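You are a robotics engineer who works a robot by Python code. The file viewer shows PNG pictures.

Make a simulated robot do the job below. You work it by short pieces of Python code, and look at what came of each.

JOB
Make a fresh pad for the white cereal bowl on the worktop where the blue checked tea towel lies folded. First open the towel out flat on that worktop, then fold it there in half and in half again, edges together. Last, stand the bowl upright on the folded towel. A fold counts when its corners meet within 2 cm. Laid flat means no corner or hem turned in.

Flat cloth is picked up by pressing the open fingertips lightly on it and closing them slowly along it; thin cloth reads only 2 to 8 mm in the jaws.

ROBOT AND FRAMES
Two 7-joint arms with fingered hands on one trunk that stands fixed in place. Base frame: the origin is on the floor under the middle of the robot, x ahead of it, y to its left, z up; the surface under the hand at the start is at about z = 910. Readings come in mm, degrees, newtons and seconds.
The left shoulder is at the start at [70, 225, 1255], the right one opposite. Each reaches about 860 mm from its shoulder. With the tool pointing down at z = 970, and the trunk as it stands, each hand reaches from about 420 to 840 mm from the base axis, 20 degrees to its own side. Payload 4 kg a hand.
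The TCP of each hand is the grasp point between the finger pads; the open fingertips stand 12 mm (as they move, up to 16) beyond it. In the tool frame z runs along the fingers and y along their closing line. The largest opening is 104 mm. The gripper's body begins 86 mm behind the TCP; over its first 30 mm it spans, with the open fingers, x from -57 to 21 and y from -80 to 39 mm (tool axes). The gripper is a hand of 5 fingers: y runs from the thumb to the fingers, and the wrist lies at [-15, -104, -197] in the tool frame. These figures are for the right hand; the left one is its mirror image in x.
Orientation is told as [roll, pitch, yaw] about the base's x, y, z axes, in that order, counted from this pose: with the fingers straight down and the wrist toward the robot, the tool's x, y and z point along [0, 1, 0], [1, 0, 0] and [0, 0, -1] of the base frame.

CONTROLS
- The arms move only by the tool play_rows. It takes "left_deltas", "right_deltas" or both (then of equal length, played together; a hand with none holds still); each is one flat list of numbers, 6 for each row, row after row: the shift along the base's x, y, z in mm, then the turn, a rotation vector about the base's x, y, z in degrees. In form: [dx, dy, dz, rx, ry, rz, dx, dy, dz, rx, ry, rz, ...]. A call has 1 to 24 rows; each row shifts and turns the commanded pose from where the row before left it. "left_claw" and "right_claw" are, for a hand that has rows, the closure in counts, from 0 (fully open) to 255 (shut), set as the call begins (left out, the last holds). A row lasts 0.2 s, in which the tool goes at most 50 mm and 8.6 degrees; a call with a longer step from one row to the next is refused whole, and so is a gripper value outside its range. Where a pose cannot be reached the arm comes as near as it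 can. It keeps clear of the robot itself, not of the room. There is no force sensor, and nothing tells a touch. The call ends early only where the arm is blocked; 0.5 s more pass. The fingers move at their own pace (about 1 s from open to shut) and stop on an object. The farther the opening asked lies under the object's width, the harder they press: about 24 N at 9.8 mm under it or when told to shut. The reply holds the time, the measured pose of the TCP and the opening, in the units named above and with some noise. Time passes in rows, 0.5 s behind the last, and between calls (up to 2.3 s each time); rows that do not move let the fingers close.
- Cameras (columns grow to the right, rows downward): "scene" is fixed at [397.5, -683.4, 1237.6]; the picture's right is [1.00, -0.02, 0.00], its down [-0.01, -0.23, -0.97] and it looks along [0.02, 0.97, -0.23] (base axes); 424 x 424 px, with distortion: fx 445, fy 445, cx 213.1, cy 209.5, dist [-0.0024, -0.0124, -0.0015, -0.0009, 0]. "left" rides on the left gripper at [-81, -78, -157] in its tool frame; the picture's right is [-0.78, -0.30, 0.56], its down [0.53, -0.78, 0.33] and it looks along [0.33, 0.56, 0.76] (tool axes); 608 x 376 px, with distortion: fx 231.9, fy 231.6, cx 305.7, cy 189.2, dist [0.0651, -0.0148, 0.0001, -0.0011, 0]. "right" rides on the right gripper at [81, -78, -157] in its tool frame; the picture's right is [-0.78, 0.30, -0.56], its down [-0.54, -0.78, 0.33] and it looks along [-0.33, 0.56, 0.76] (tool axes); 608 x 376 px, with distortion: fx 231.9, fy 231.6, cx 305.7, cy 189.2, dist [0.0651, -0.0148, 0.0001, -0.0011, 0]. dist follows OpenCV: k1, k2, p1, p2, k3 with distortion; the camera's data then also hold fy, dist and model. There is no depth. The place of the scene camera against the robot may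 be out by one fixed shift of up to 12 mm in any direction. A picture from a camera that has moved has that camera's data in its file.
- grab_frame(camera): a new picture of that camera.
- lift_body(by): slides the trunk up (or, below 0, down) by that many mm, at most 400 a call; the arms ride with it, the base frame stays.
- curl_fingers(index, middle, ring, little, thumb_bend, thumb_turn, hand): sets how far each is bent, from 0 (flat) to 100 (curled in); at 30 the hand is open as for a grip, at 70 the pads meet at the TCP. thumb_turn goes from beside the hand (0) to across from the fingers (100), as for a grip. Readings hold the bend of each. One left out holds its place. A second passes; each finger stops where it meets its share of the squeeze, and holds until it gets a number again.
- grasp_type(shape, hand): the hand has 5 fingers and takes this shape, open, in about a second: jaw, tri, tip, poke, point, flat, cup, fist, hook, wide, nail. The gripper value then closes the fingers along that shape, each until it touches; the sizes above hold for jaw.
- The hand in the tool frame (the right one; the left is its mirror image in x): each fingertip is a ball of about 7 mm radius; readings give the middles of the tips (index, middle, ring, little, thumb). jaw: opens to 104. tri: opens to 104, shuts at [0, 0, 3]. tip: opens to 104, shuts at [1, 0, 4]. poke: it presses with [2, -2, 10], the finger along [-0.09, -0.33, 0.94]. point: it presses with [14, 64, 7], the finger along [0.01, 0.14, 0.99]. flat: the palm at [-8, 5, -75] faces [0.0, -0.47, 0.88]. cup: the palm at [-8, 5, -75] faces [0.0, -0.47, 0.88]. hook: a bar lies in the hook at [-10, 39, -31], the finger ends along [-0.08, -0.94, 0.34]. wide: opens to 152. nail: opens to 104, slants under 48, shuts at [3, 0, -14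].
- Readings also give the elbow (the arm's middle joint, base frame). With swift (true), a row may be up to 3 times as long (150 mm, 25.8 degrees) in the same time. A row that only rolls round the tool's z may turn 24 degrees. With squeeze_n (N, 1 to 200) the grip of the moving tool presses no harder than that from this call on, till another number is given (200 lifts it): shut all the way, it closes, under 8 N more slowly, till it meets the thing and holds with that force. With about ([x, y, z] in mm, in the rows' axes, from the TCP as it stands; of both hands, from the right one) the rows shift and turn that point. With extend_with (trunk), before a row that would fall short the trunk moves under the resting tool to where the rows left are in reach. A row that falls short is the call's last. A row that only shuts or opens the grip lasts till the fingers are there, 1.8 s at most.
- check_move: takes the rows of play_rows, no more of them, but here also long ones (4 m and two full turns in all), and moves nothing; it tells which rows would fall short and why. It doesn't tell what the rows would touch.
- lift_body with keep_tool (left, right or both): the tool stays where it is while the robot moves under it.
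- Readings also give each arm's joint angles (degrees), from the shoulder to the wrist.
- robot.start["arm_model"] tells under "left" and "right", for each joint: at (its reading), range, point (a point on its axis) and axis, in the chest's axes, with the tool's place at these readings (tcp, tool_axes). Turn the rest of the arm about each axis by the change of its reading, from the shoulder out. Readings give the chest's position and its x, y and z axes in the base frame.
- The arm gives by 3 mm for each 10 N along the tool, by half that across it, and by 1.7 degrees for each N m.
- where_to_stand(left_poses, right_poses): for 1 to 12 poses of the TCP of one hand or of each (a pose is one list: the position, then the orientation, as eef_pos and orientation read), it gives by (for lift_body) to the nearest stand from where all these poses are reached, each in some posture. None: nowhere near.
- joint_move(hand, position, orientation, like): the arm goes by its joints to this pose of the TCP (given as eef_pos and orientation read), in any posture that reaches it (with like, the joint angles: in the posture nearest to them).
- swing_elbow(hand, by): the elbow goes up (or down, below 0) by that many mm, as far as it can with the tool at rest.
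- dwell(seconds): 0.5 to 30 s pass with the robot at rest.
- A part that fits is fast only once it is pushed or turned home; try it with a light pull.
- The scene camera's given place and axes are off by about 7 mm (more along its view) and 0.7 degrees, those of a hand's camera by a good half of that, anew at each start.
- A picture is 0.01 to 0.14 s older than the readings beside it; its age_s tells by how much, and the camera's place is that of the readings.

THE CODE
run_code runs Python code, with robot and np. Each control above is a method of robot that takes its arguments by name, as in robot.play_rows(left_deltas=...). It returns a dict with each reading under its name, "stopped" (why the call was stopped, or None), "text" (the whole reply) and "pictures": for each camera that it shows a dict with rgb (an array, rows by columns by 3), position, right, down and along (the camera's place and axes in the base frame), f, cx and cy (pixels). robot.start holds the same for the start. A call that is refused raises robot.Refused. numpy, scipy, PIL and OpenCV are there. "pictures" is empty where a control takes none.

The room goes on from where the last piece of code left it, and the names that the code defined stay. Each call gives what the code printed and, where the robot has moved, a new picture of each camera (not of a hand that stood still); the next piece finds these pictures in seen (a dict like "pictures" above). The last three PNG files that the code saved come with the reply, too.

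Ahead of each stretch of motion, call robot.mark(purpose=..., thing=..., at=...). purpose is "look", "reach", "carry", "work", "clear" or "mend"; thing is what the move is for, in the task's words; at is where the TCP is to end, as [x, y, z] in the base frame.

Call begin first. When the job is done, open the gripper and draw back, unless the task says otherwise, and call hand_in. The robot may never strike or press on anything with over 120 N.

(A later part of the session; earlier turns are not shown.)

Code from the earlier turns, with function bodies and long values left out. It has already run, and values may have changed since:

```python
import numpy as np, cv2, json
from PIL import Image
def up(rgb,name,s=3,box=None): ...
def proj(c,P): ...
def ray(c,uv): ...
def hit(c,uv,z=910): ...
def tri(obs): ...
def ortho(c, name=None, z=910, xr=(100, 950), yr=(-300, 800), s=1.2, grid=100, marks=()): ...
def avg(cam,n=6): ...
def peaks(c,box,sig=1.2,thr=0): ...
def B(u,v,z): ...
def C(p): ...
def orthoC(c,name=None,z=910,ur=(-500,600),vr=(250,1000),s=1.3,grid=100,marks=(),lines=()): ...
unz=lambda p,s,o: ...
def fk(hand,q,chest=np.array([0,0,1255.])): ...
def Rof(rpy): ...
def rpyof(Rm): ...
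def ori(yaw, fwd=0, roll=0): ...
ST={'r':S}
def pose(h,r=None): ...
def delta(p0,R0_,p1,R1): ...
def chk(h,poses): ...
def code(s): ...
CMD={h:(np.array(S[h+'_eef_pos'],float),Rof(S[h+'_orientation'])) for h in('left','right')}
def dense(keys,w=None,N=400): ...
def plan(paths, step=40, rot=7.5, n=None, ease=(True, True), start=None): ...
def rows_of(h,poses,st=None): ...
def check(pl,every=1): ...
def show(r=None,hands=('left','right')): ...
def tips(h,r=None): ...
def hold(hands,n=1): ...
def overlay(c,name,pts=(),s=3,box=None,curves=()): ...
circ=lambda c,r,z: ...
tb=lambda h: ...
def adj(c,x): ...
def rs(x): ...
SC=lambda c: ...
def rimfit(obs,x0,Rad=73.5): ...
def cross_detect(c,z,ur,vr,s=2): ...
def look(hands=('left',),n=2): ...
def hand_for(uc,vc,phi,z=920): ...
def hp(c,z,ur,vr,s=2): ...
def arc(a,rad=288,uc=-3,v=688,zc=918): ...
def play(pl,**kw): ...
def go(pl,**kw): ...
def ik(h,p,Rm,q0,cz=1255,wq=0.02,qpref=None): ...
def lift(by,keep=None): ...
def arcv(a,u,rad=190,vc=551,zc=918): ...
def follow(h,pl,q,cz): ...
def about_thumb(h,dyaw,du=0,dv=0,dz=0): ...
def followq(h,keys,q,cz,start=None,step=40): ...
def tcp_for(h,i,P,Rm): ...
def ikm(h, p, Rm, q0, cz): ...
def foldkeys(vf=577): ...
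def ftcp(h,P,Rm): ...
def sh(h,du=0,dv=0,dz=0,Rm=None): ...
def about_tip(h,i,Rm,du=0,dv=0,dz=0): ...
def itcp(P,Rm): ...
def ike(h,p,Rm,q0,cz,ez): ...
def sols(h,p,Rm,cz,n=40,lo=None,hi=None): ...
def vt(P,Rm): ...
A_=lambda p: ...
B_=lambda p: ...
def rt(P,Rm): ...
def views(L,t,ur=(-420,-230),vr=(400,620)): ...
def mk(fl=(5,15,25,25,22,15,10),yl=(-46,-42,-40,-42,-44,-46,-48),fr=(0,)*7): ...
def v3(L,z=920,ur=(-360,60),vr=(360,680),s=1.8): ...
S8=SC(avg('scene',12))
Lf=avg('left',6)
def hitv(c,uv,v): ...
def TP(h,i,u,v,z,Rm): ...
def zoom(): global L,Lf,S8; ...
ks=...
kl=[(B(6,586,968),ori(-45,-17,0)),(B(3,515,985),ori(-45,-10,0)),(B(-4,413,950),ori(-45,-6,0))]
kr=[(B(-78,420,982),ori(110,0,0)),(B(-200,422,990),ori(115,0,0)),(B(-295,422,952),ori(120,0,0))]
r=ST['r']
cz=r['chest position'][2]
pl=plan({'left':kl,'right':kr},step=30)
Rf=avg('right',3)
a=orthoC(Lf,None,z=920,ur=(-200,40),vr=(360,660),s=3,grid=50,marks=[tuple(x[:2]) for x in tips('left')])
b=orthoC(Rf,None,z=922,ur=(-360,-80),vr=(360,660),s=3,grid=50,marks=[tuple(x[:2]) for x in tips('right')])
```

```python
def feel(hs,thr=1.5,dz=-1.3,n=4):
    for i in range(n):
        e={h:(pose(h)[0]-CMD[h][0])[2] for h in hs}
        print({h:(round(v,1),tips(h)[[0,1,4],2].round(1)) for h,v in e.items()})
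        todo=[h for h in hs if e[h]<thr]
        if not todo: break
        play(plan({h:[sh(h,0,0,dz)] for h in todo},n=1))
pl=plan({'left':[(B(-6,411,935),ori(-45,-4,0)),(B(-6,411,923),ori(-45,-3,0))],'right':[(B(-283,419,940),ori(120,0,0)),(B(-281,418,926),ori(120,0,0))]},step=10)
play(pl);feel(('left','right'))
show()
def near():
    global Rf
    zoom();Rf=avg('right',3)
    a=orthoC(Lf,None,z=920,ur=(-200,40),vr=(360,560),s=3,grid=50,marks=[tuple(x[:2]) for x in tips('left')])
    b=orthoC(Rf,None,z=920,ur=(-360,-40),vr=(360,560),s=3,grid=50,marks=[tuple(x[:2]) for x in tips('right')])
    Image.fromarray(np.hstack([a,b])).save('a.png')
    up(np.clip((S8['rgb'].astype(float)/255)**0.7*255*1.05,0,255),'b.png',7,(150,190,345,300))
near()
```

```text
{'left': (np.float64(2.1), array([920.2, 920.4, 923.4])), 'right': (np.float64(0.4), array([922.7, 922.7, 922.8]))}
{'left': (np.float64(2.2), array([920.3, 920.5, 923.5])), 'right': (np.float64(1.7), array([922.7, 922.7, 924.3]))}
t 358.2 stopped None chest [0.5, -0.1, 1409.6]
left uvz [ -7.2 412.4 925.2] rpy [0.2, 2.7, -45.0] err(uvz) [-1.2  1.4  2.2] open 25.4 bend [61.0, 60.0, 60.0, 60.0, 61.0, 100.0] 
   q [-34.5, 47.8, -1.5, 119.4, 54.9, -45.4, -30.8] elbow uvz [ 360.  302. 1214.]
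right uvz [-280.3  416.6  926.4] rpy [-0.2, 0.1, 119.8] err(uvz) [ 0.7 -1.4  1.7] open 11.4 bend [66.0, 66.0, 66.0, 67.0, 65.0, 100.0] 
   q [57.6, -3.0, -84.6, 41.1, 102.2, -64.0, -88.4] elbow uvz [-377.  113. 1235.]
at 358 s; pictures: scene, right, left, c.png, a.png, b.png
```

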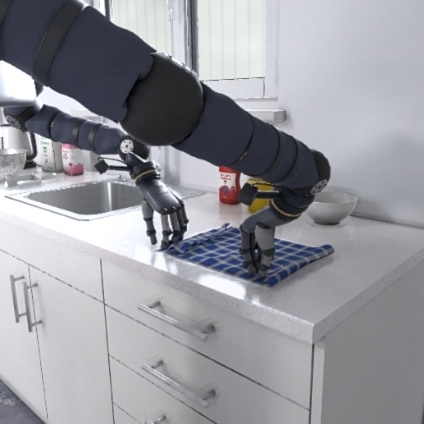

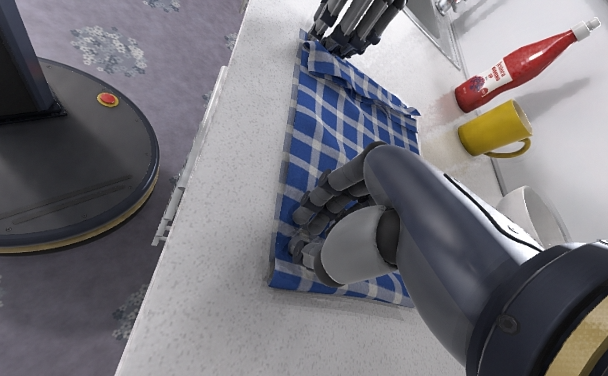

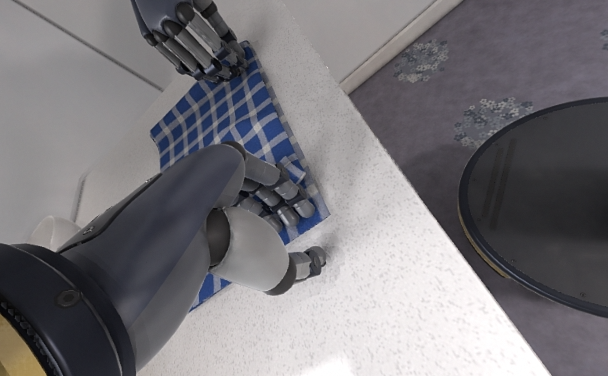

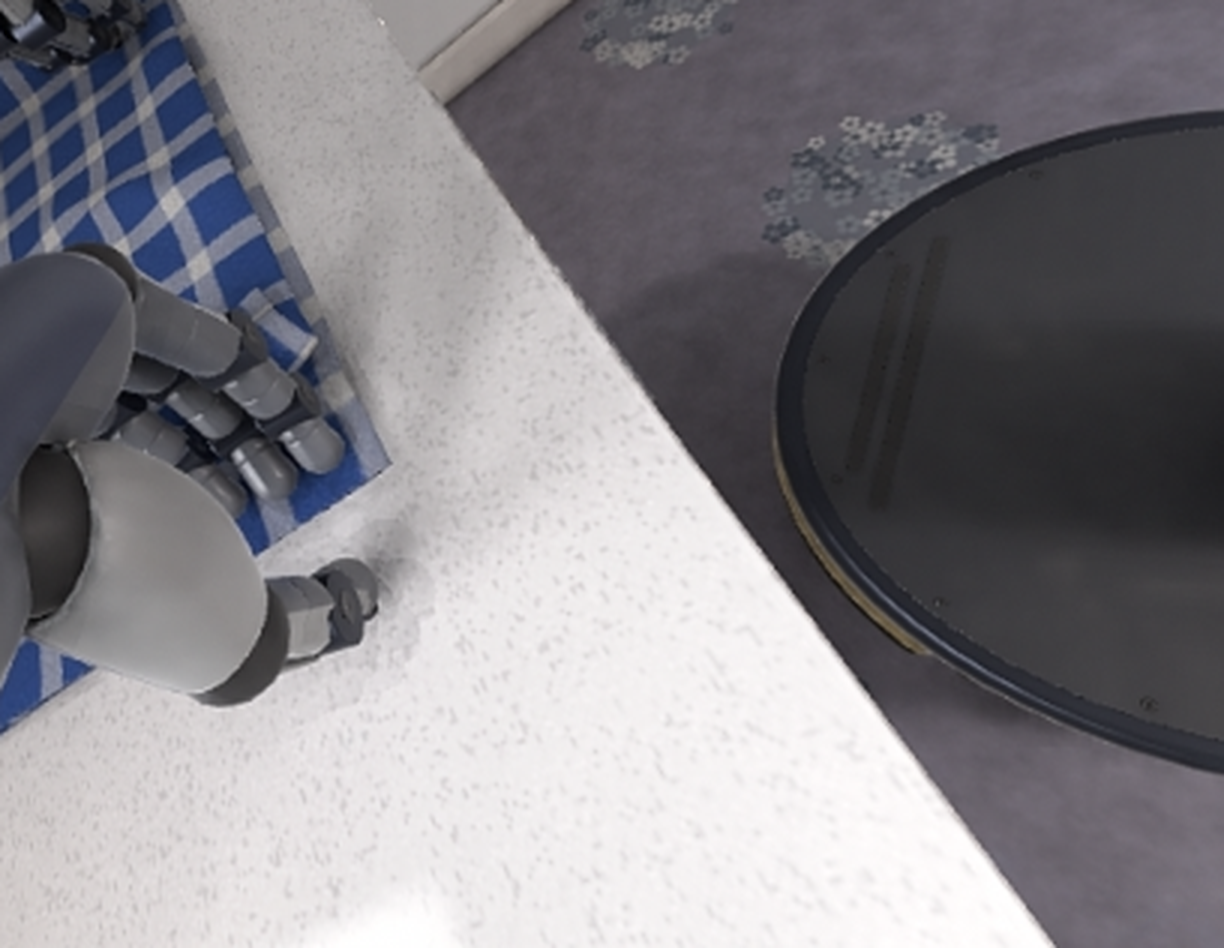

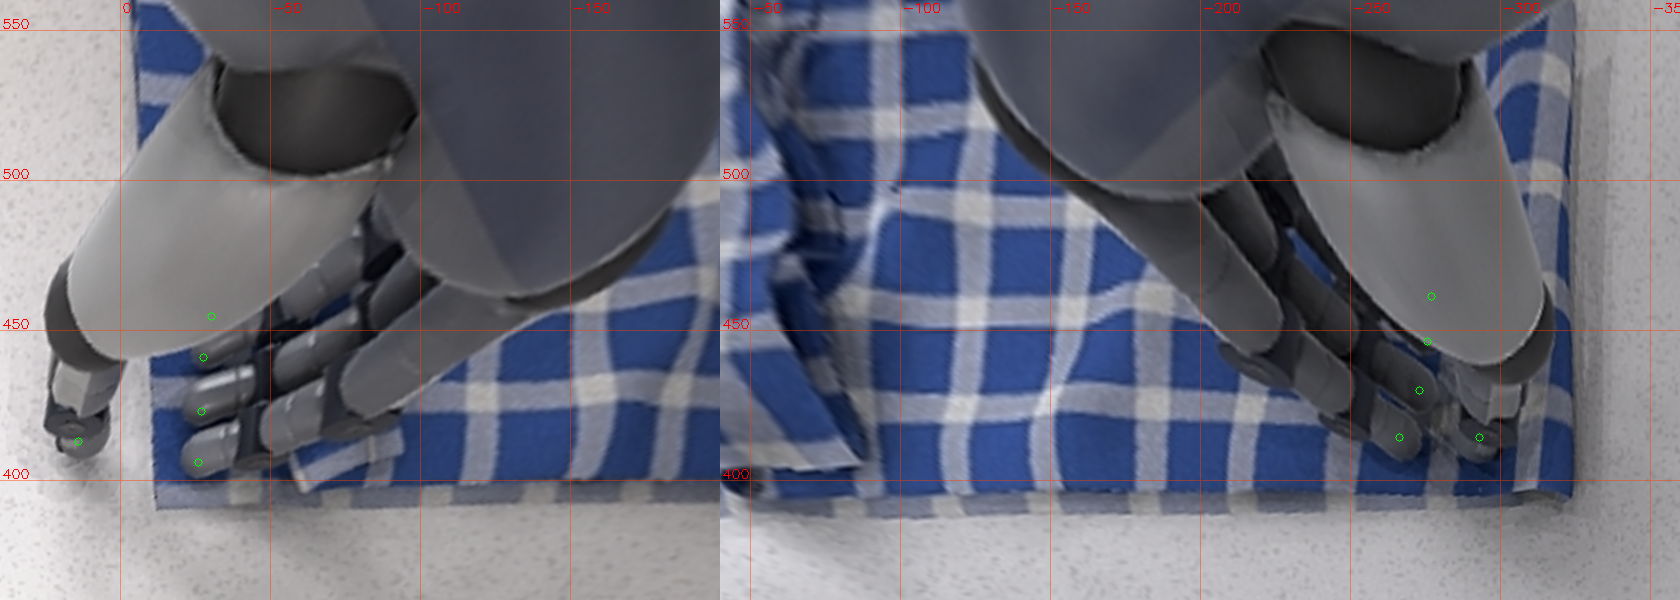

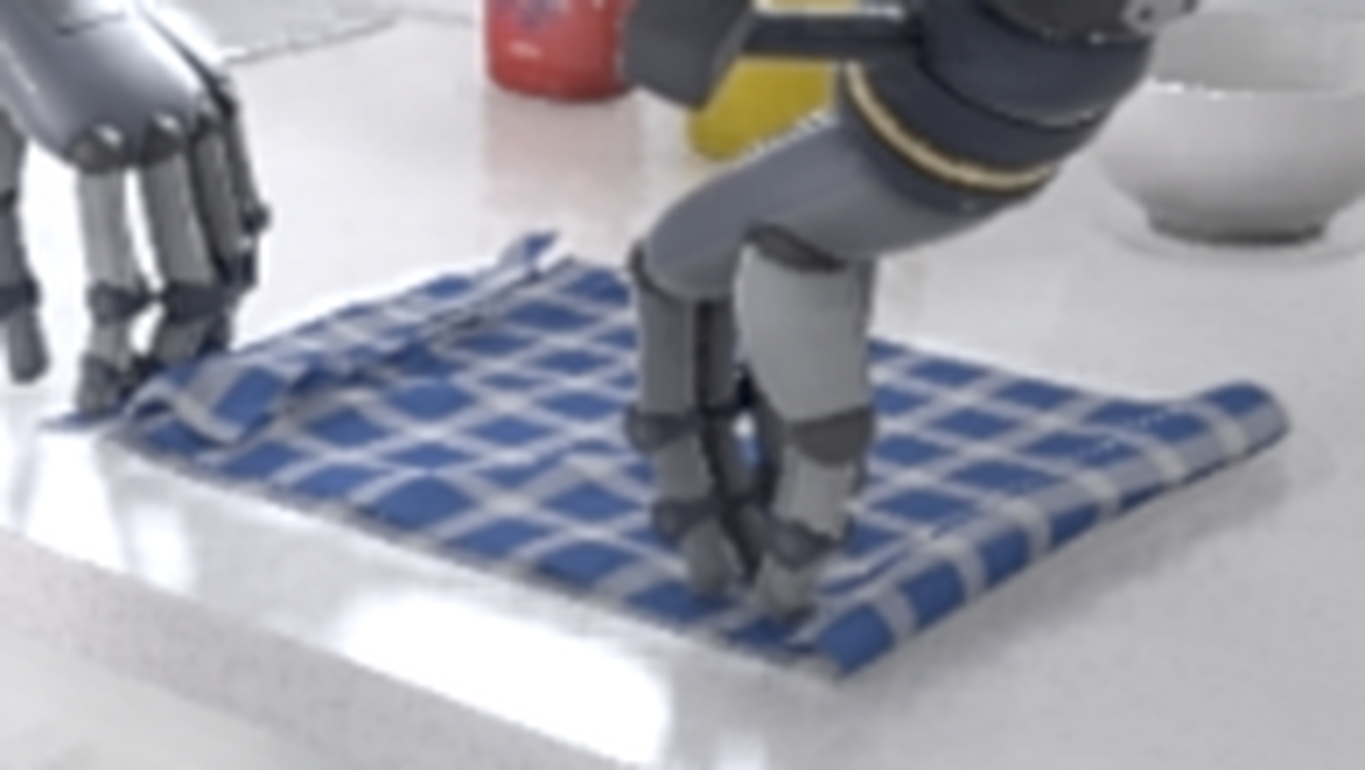

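```python
pl=plan({'left':[sh('left',8,0,-0.5)],'right':[sh('right',-9,0,0)]},n=4)
play(pl);show();print(tips('left').round(1));print(tips('right').round(1))
near()
```

```text
t 359.5 stopped None chest [0.8, -0.4, 1409.5]
left uvz [  0.2 412.2 924. ] rpy [-0.1, 2.5, -44.9] err(uvz) [-1.8  1.2  1.5] open 26.5 bend [59.0, 59.0, 60.0, 60.0, 60.0, 100.0] 
   q [-36.1, 48.6, -0.5, 119.3, 56.5, -44.1, -31.8] elbow uvz [ 360.  306. 1218.]
right uvz [-290.3  417.8  925.6] rpy [-0.2, 0.0, 119.8] err(uvz) [-0.3 -0.2  0.9] open 7.4 bend [68.0, 69.0, 71.0, 71.0, 67.0, 100.0] 
   q [57.9, -3.6, -83.8, 38.4, 102.7, -65.1, -90.5] elbow uvz [-377.  116. 1239.]
[[-21.7 406.4 919.2]
 [-20.6 423.5 918.9]
 [-20.2 440.7 923.2]
 [-22.8 454.4 934.7]
 [ 21.4 412.6 922.2]]
[[-278.9  415.3  921.2]
 [-285.   430.6  923.2]
 [-292.9  445.8  925.3]
 [-294.3  459.8  937.4]
 [-300.4  413.8  923.9]]
at 360 s; pictures: scene, right, left, c.png, a.png, b.png
```

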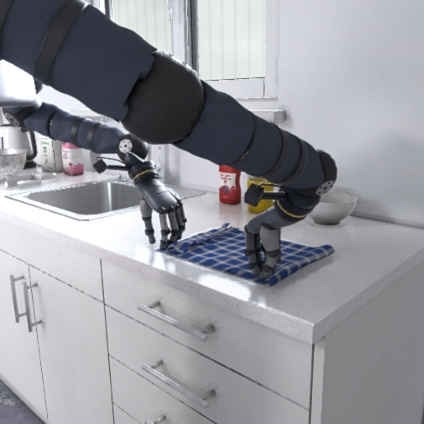

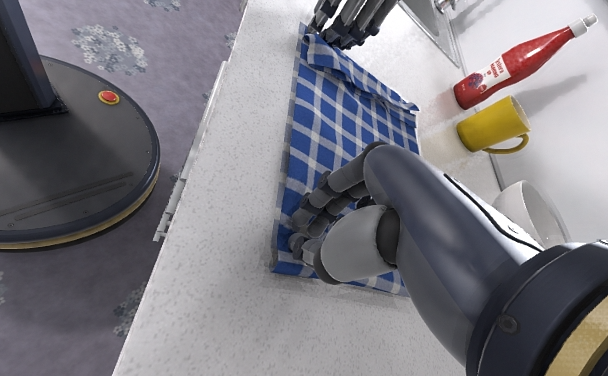

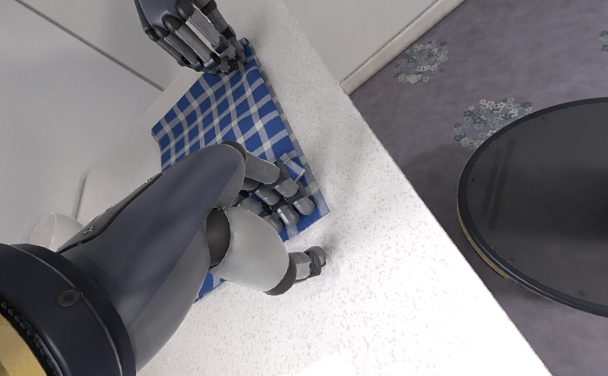

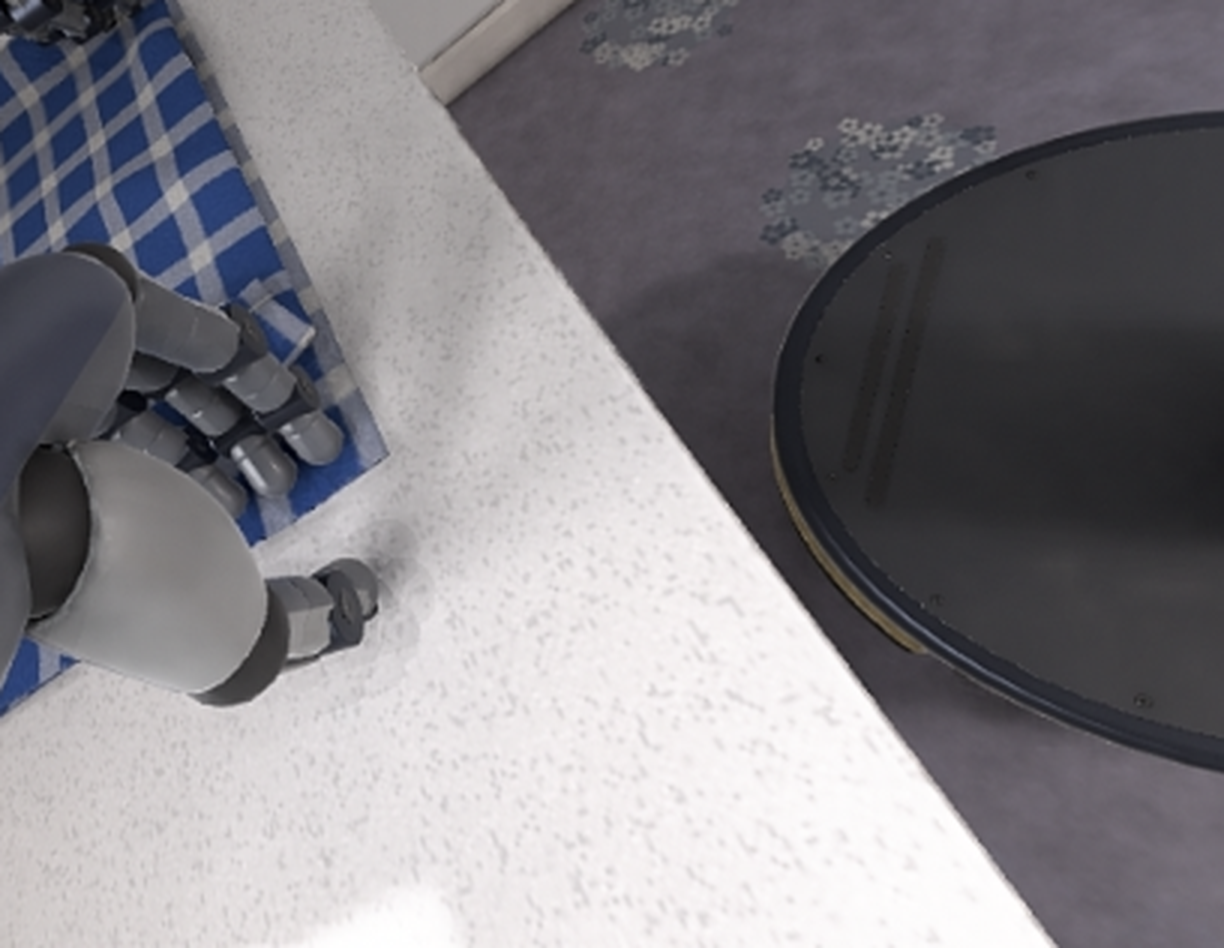

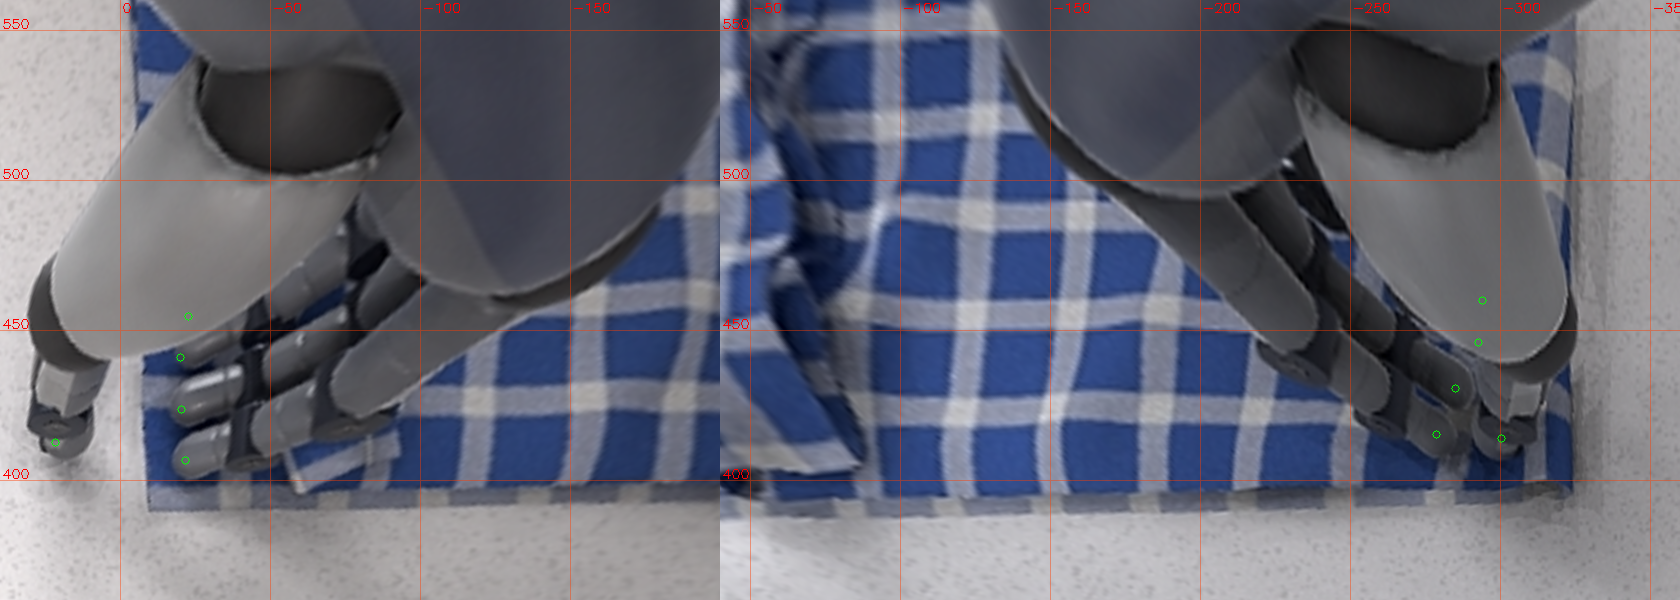

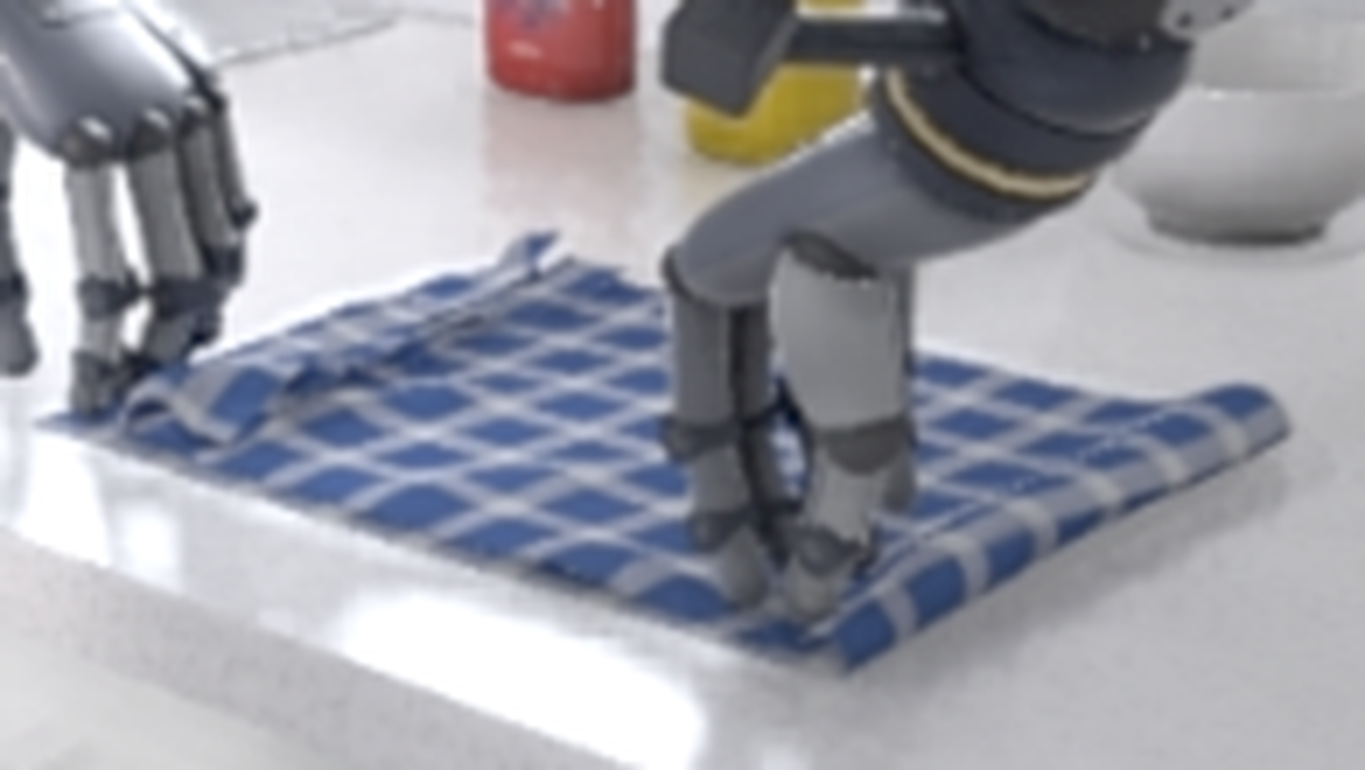

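```python
b=orthoC(Rf,None,z=918,ur=(-340,10),vr=(370,450),s=4.4,grid=20)
a=orthoC(Lf,None,z=918,ur=(-340,10),vr=(370,450),s=4.4,grid=20)
Image.fromarray(np.vstack([b,a])).save('a.png')
up(np.clip((Rf['rgb'].astype(float)/255)**0.8*255*1.05,0,255),'b.png',9,(285,10,435,140))
print(C(Rf['position']),C(Lf['position']))
```

```text
[-344.79  319.19 1081.4 ] [  69.65  331.14 1086.  ]
at 360 s; pictures: a.png, b.png
```

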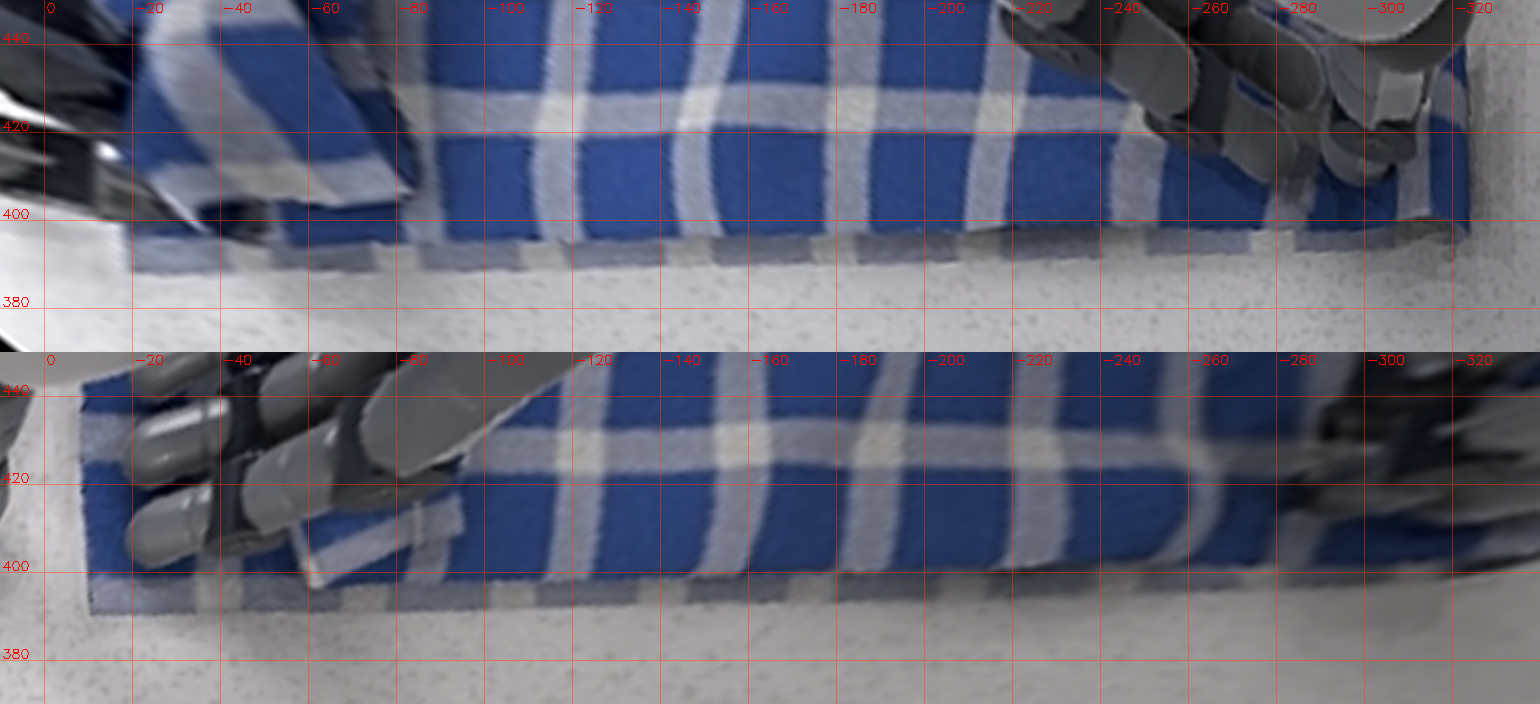

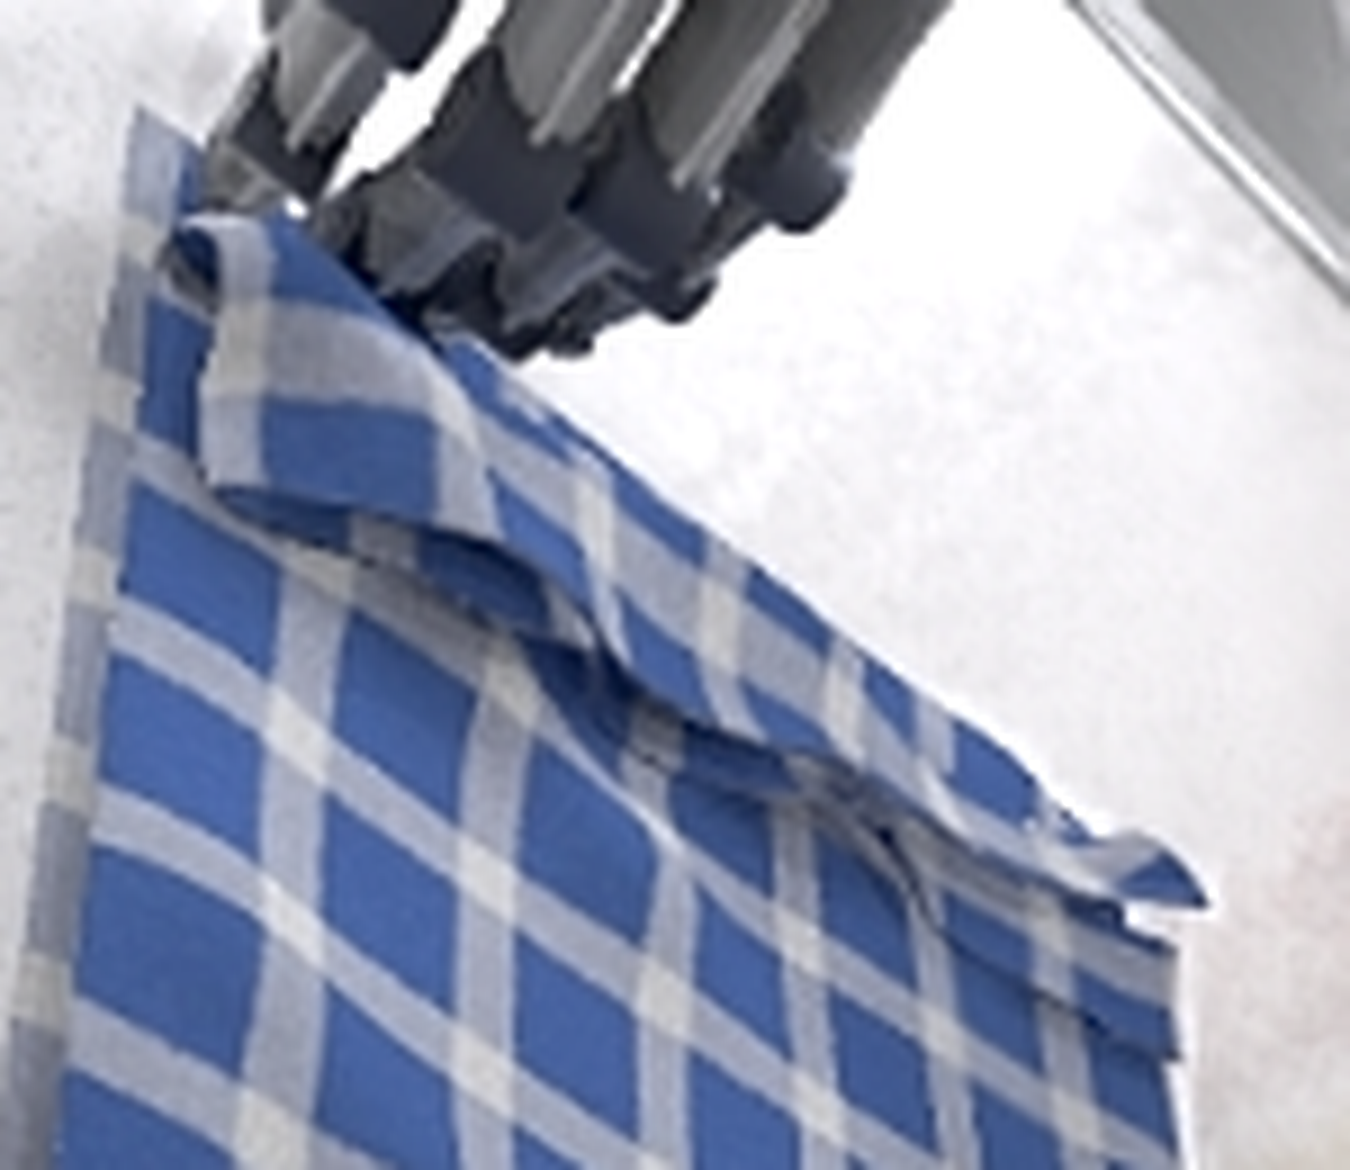

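```python
pl=plan({'left':[sh('left',0,0,-1.5),sh('left',5,0,-1.5)],'right':[sh('right',0,0,-1.0),sh('right',-10,0,-1.0)]},n=5)
play(pl);show();print(tips('left').round(1));print(tips('right').round(1))
def edge():
    near()
    b=orthoC(Rf,None,z=918,ur=(-340,10),vr=(370,450),s=4.4,grid=20,marks=[tuple(x[:2]) for x in tips('right')])
    a=orthoC(Lf,None,z=918,ur=(-340,10),vr=(370,450),s=4.4,grid=20,marks=[tuple(x[:2]) for x in tips('left')])
    Image.fromarray(np.vstack([b,a])).save('a.png')
    up(np.clip((Rf['rgb'].astype(float)/255)**0.8*255*1.05,0,255),'c.png',4,(240,0,450,320))
edge()
```

```text
t 361.0 stopped None chest [0.6, -0.4, 1409.5]
left uvz [  3.  412.5 924.3] rpy [-0.1, 2.4, -44.9] err(uvz) [-4.   1.5  3.3] open 25.7 bend [59.0, 61.0, 60.0, 60.0, 60.0, 100.0] 
   q [-37.3, 49.0, 0.2, 119.3, 57.2, -43.3, -32.4] elbow uvz [ 364.  303. 1226.]
right uvz [-300.7  418.9  925.2] rpy [-0.2, 0.0, 119.8] err(uvz) [-0.7  0.9  1.5] open 7.3 bend [67.0, 70.0, 71.0, 71.0, 67.0, 100.0] 
   q [58.1, -4.1, -83.0, 35.8, 103.1, -66.1, -92.6] elbow uvz [-376.  115. 1237.]
[[-17.8 406.9 918.7]
 [-14.7 423.7 919.4]
 [-17.5 441.1 923.5]
 [-20.  454.8 935.1]
 [ 24.2 413.  922.5]]
[[-289.2  416.4  920.8]
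 [-295.3  431.7  922.8]
 [-304.5  447.   925.2]
 [-306.   460.6  937.3]
 [-310.4  416.2  923.2]]
at 361 s; pictures: scene, right, left, b.png, a.png, c.png
```

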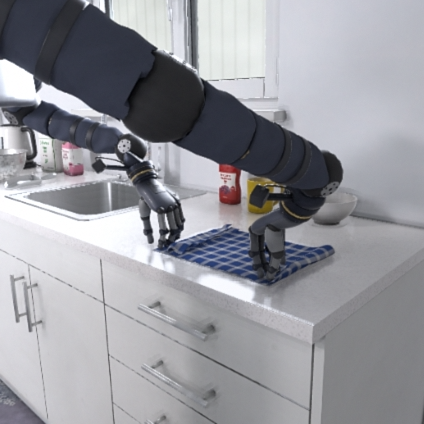

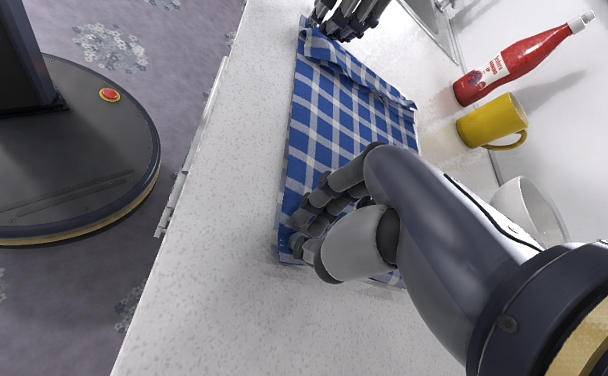

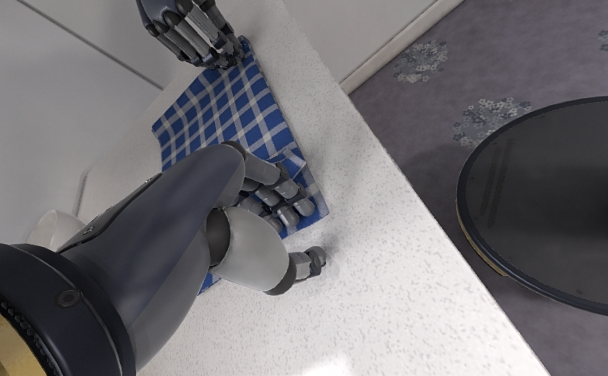

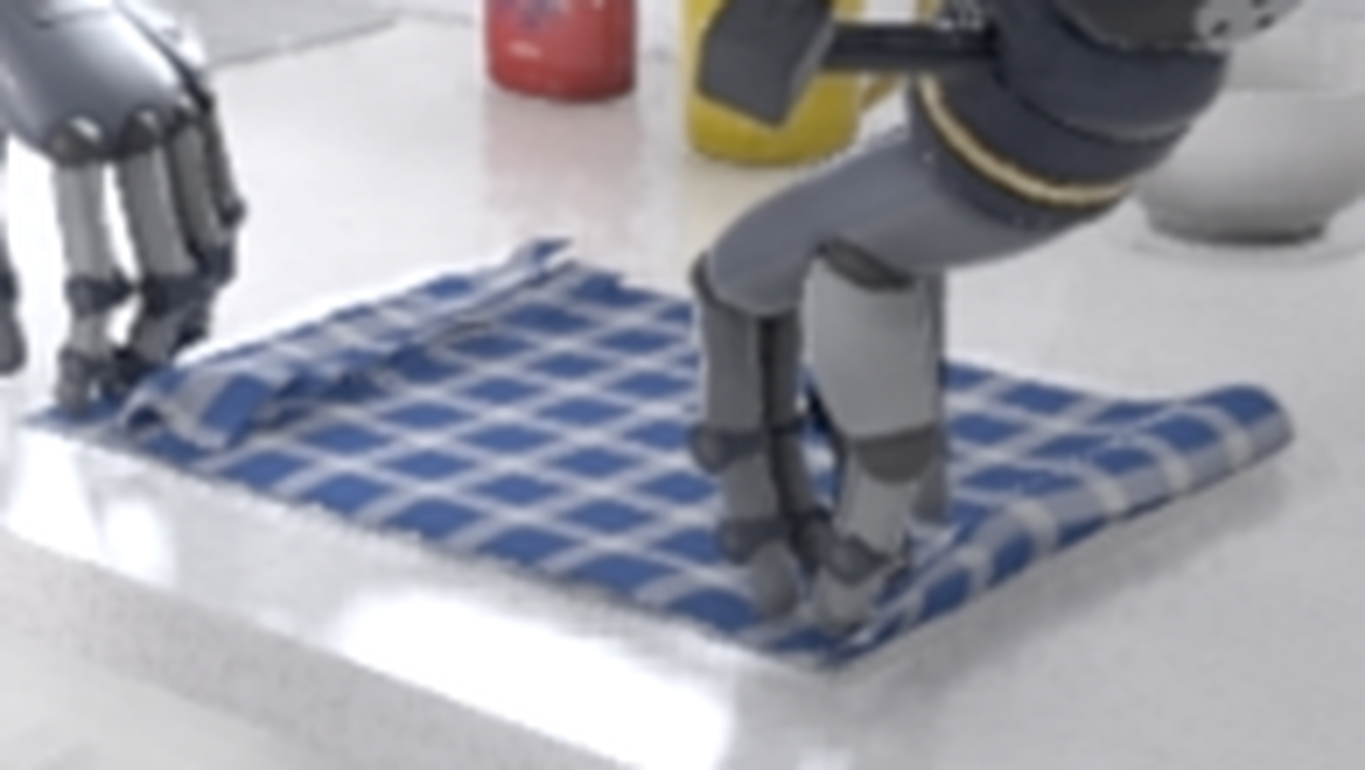

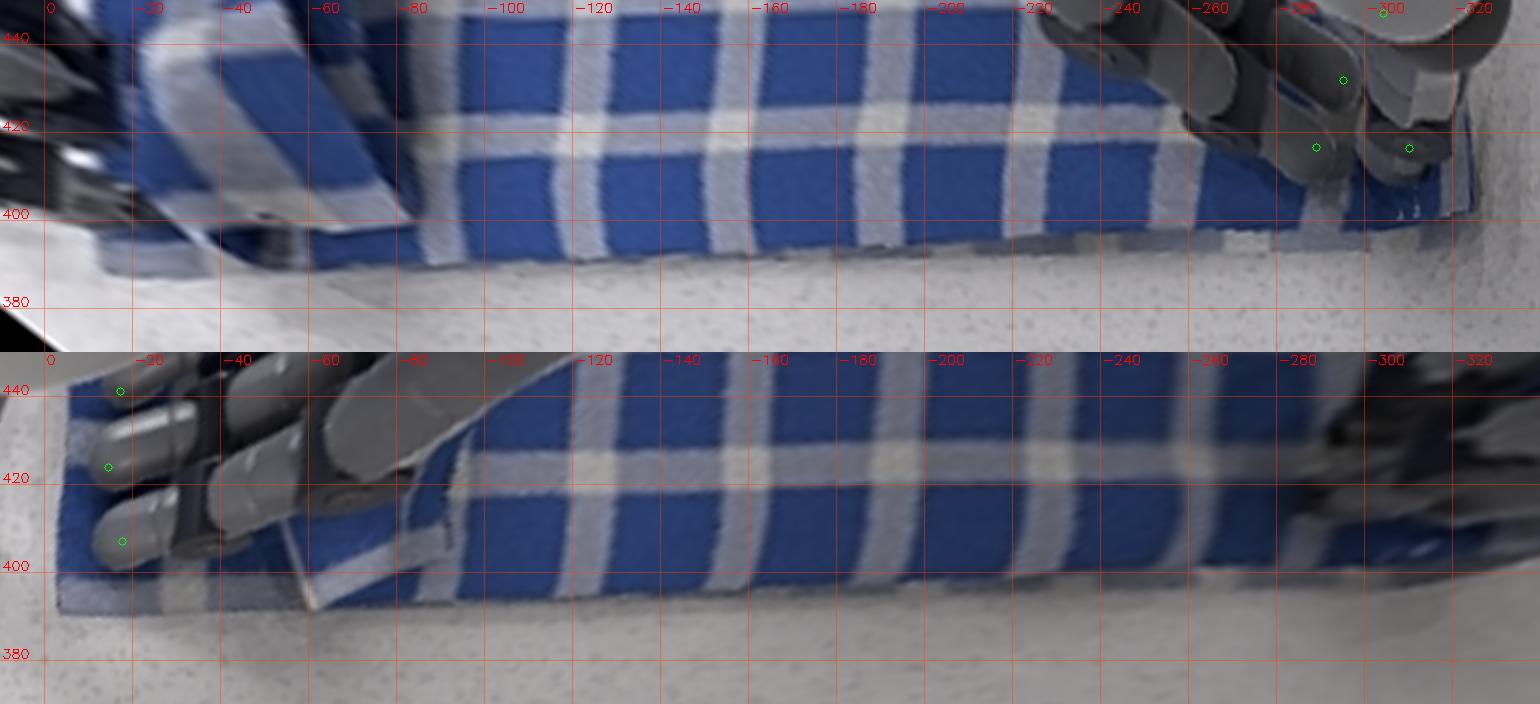

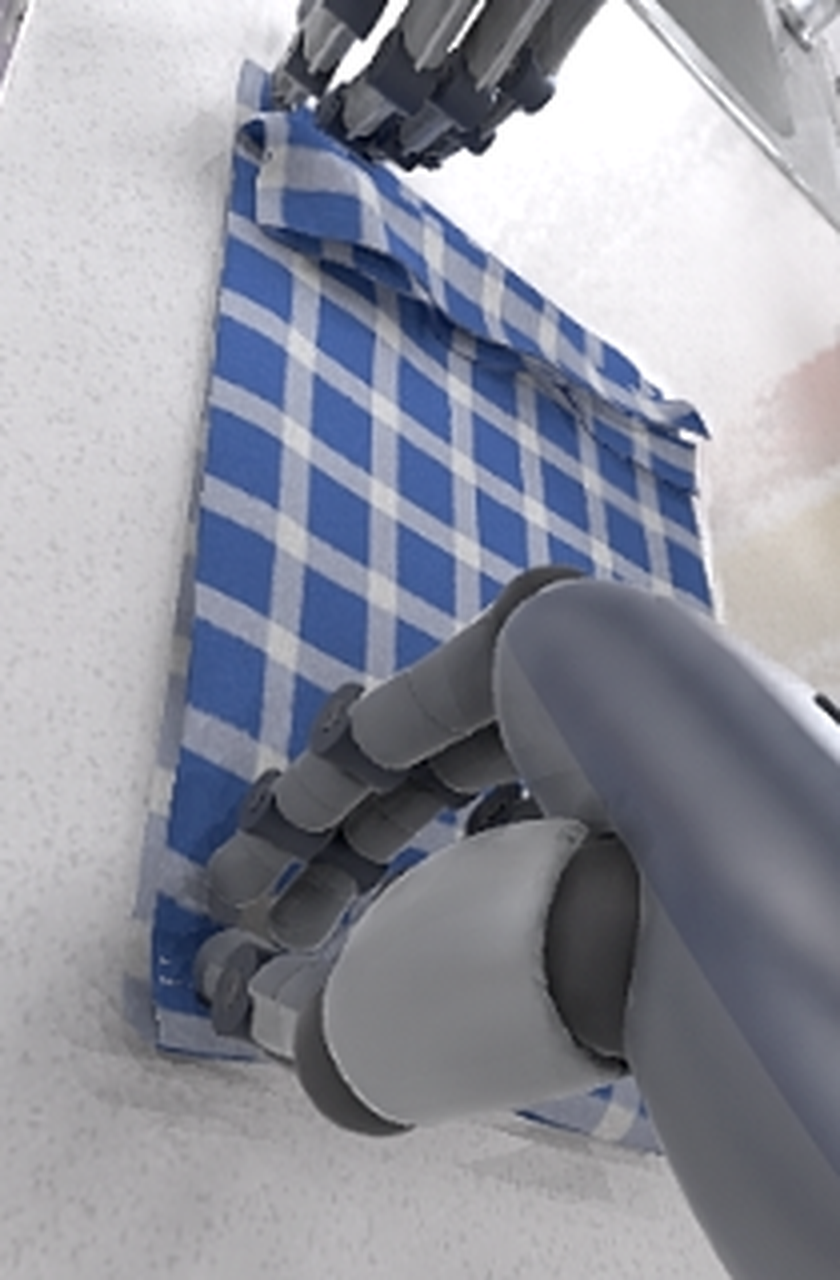

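```python
show()
S8=SC(avg('scene',12));Rf=avg('right',6);Lf=avg('left',4)
up(np.clip((S8['rgb'].astype(float)/255)**0.7*255*1.05,0,255),'b.png',14,(150,212,250,268))
up(np.clip((Rf['rgb'].astype(float)/255)**0.8*255*1.05,0,255),'c.png',10,(290,5,425,130))
up(np.clip((Lf['rgb'].astype(float)/255)**0.8*255*1.05,0,255),'a.png',10,(250,130,350,230))
```

```text
t 361.0 stopped None chest [0.6, -0.4, 1409.5]
left uvz [  3.  412.5 924.3] rpy [-0.1, 2.4, -44.9] err(uvz) [-4.   1.5  3.3] open 25.7 bend [59.0, 61.0, 60.0, 60.0, 60.0, 100.0] 
   q [-37.3, 49.0, 0.2, 119.3, 57.2, -43.3, -32.4] elbow uvz [ 364.  303. 1226.]
right uvz [-300.7  418.9  925.2] rpy [-0.2, 0.0, 119.8] err(uvz) [-0.7  0.9  1.5] open 7.3 bend [67.0, 70.0, 71.0, 71.0, 67.0, 100.0] 
   q [58.1, -4.1, -83.0, 35.8, 103.1, -66.1, -92.6] elbow uvz [-376.  115. 1237.]
at 361 s; pictures: b.png, c.png, a.png
```

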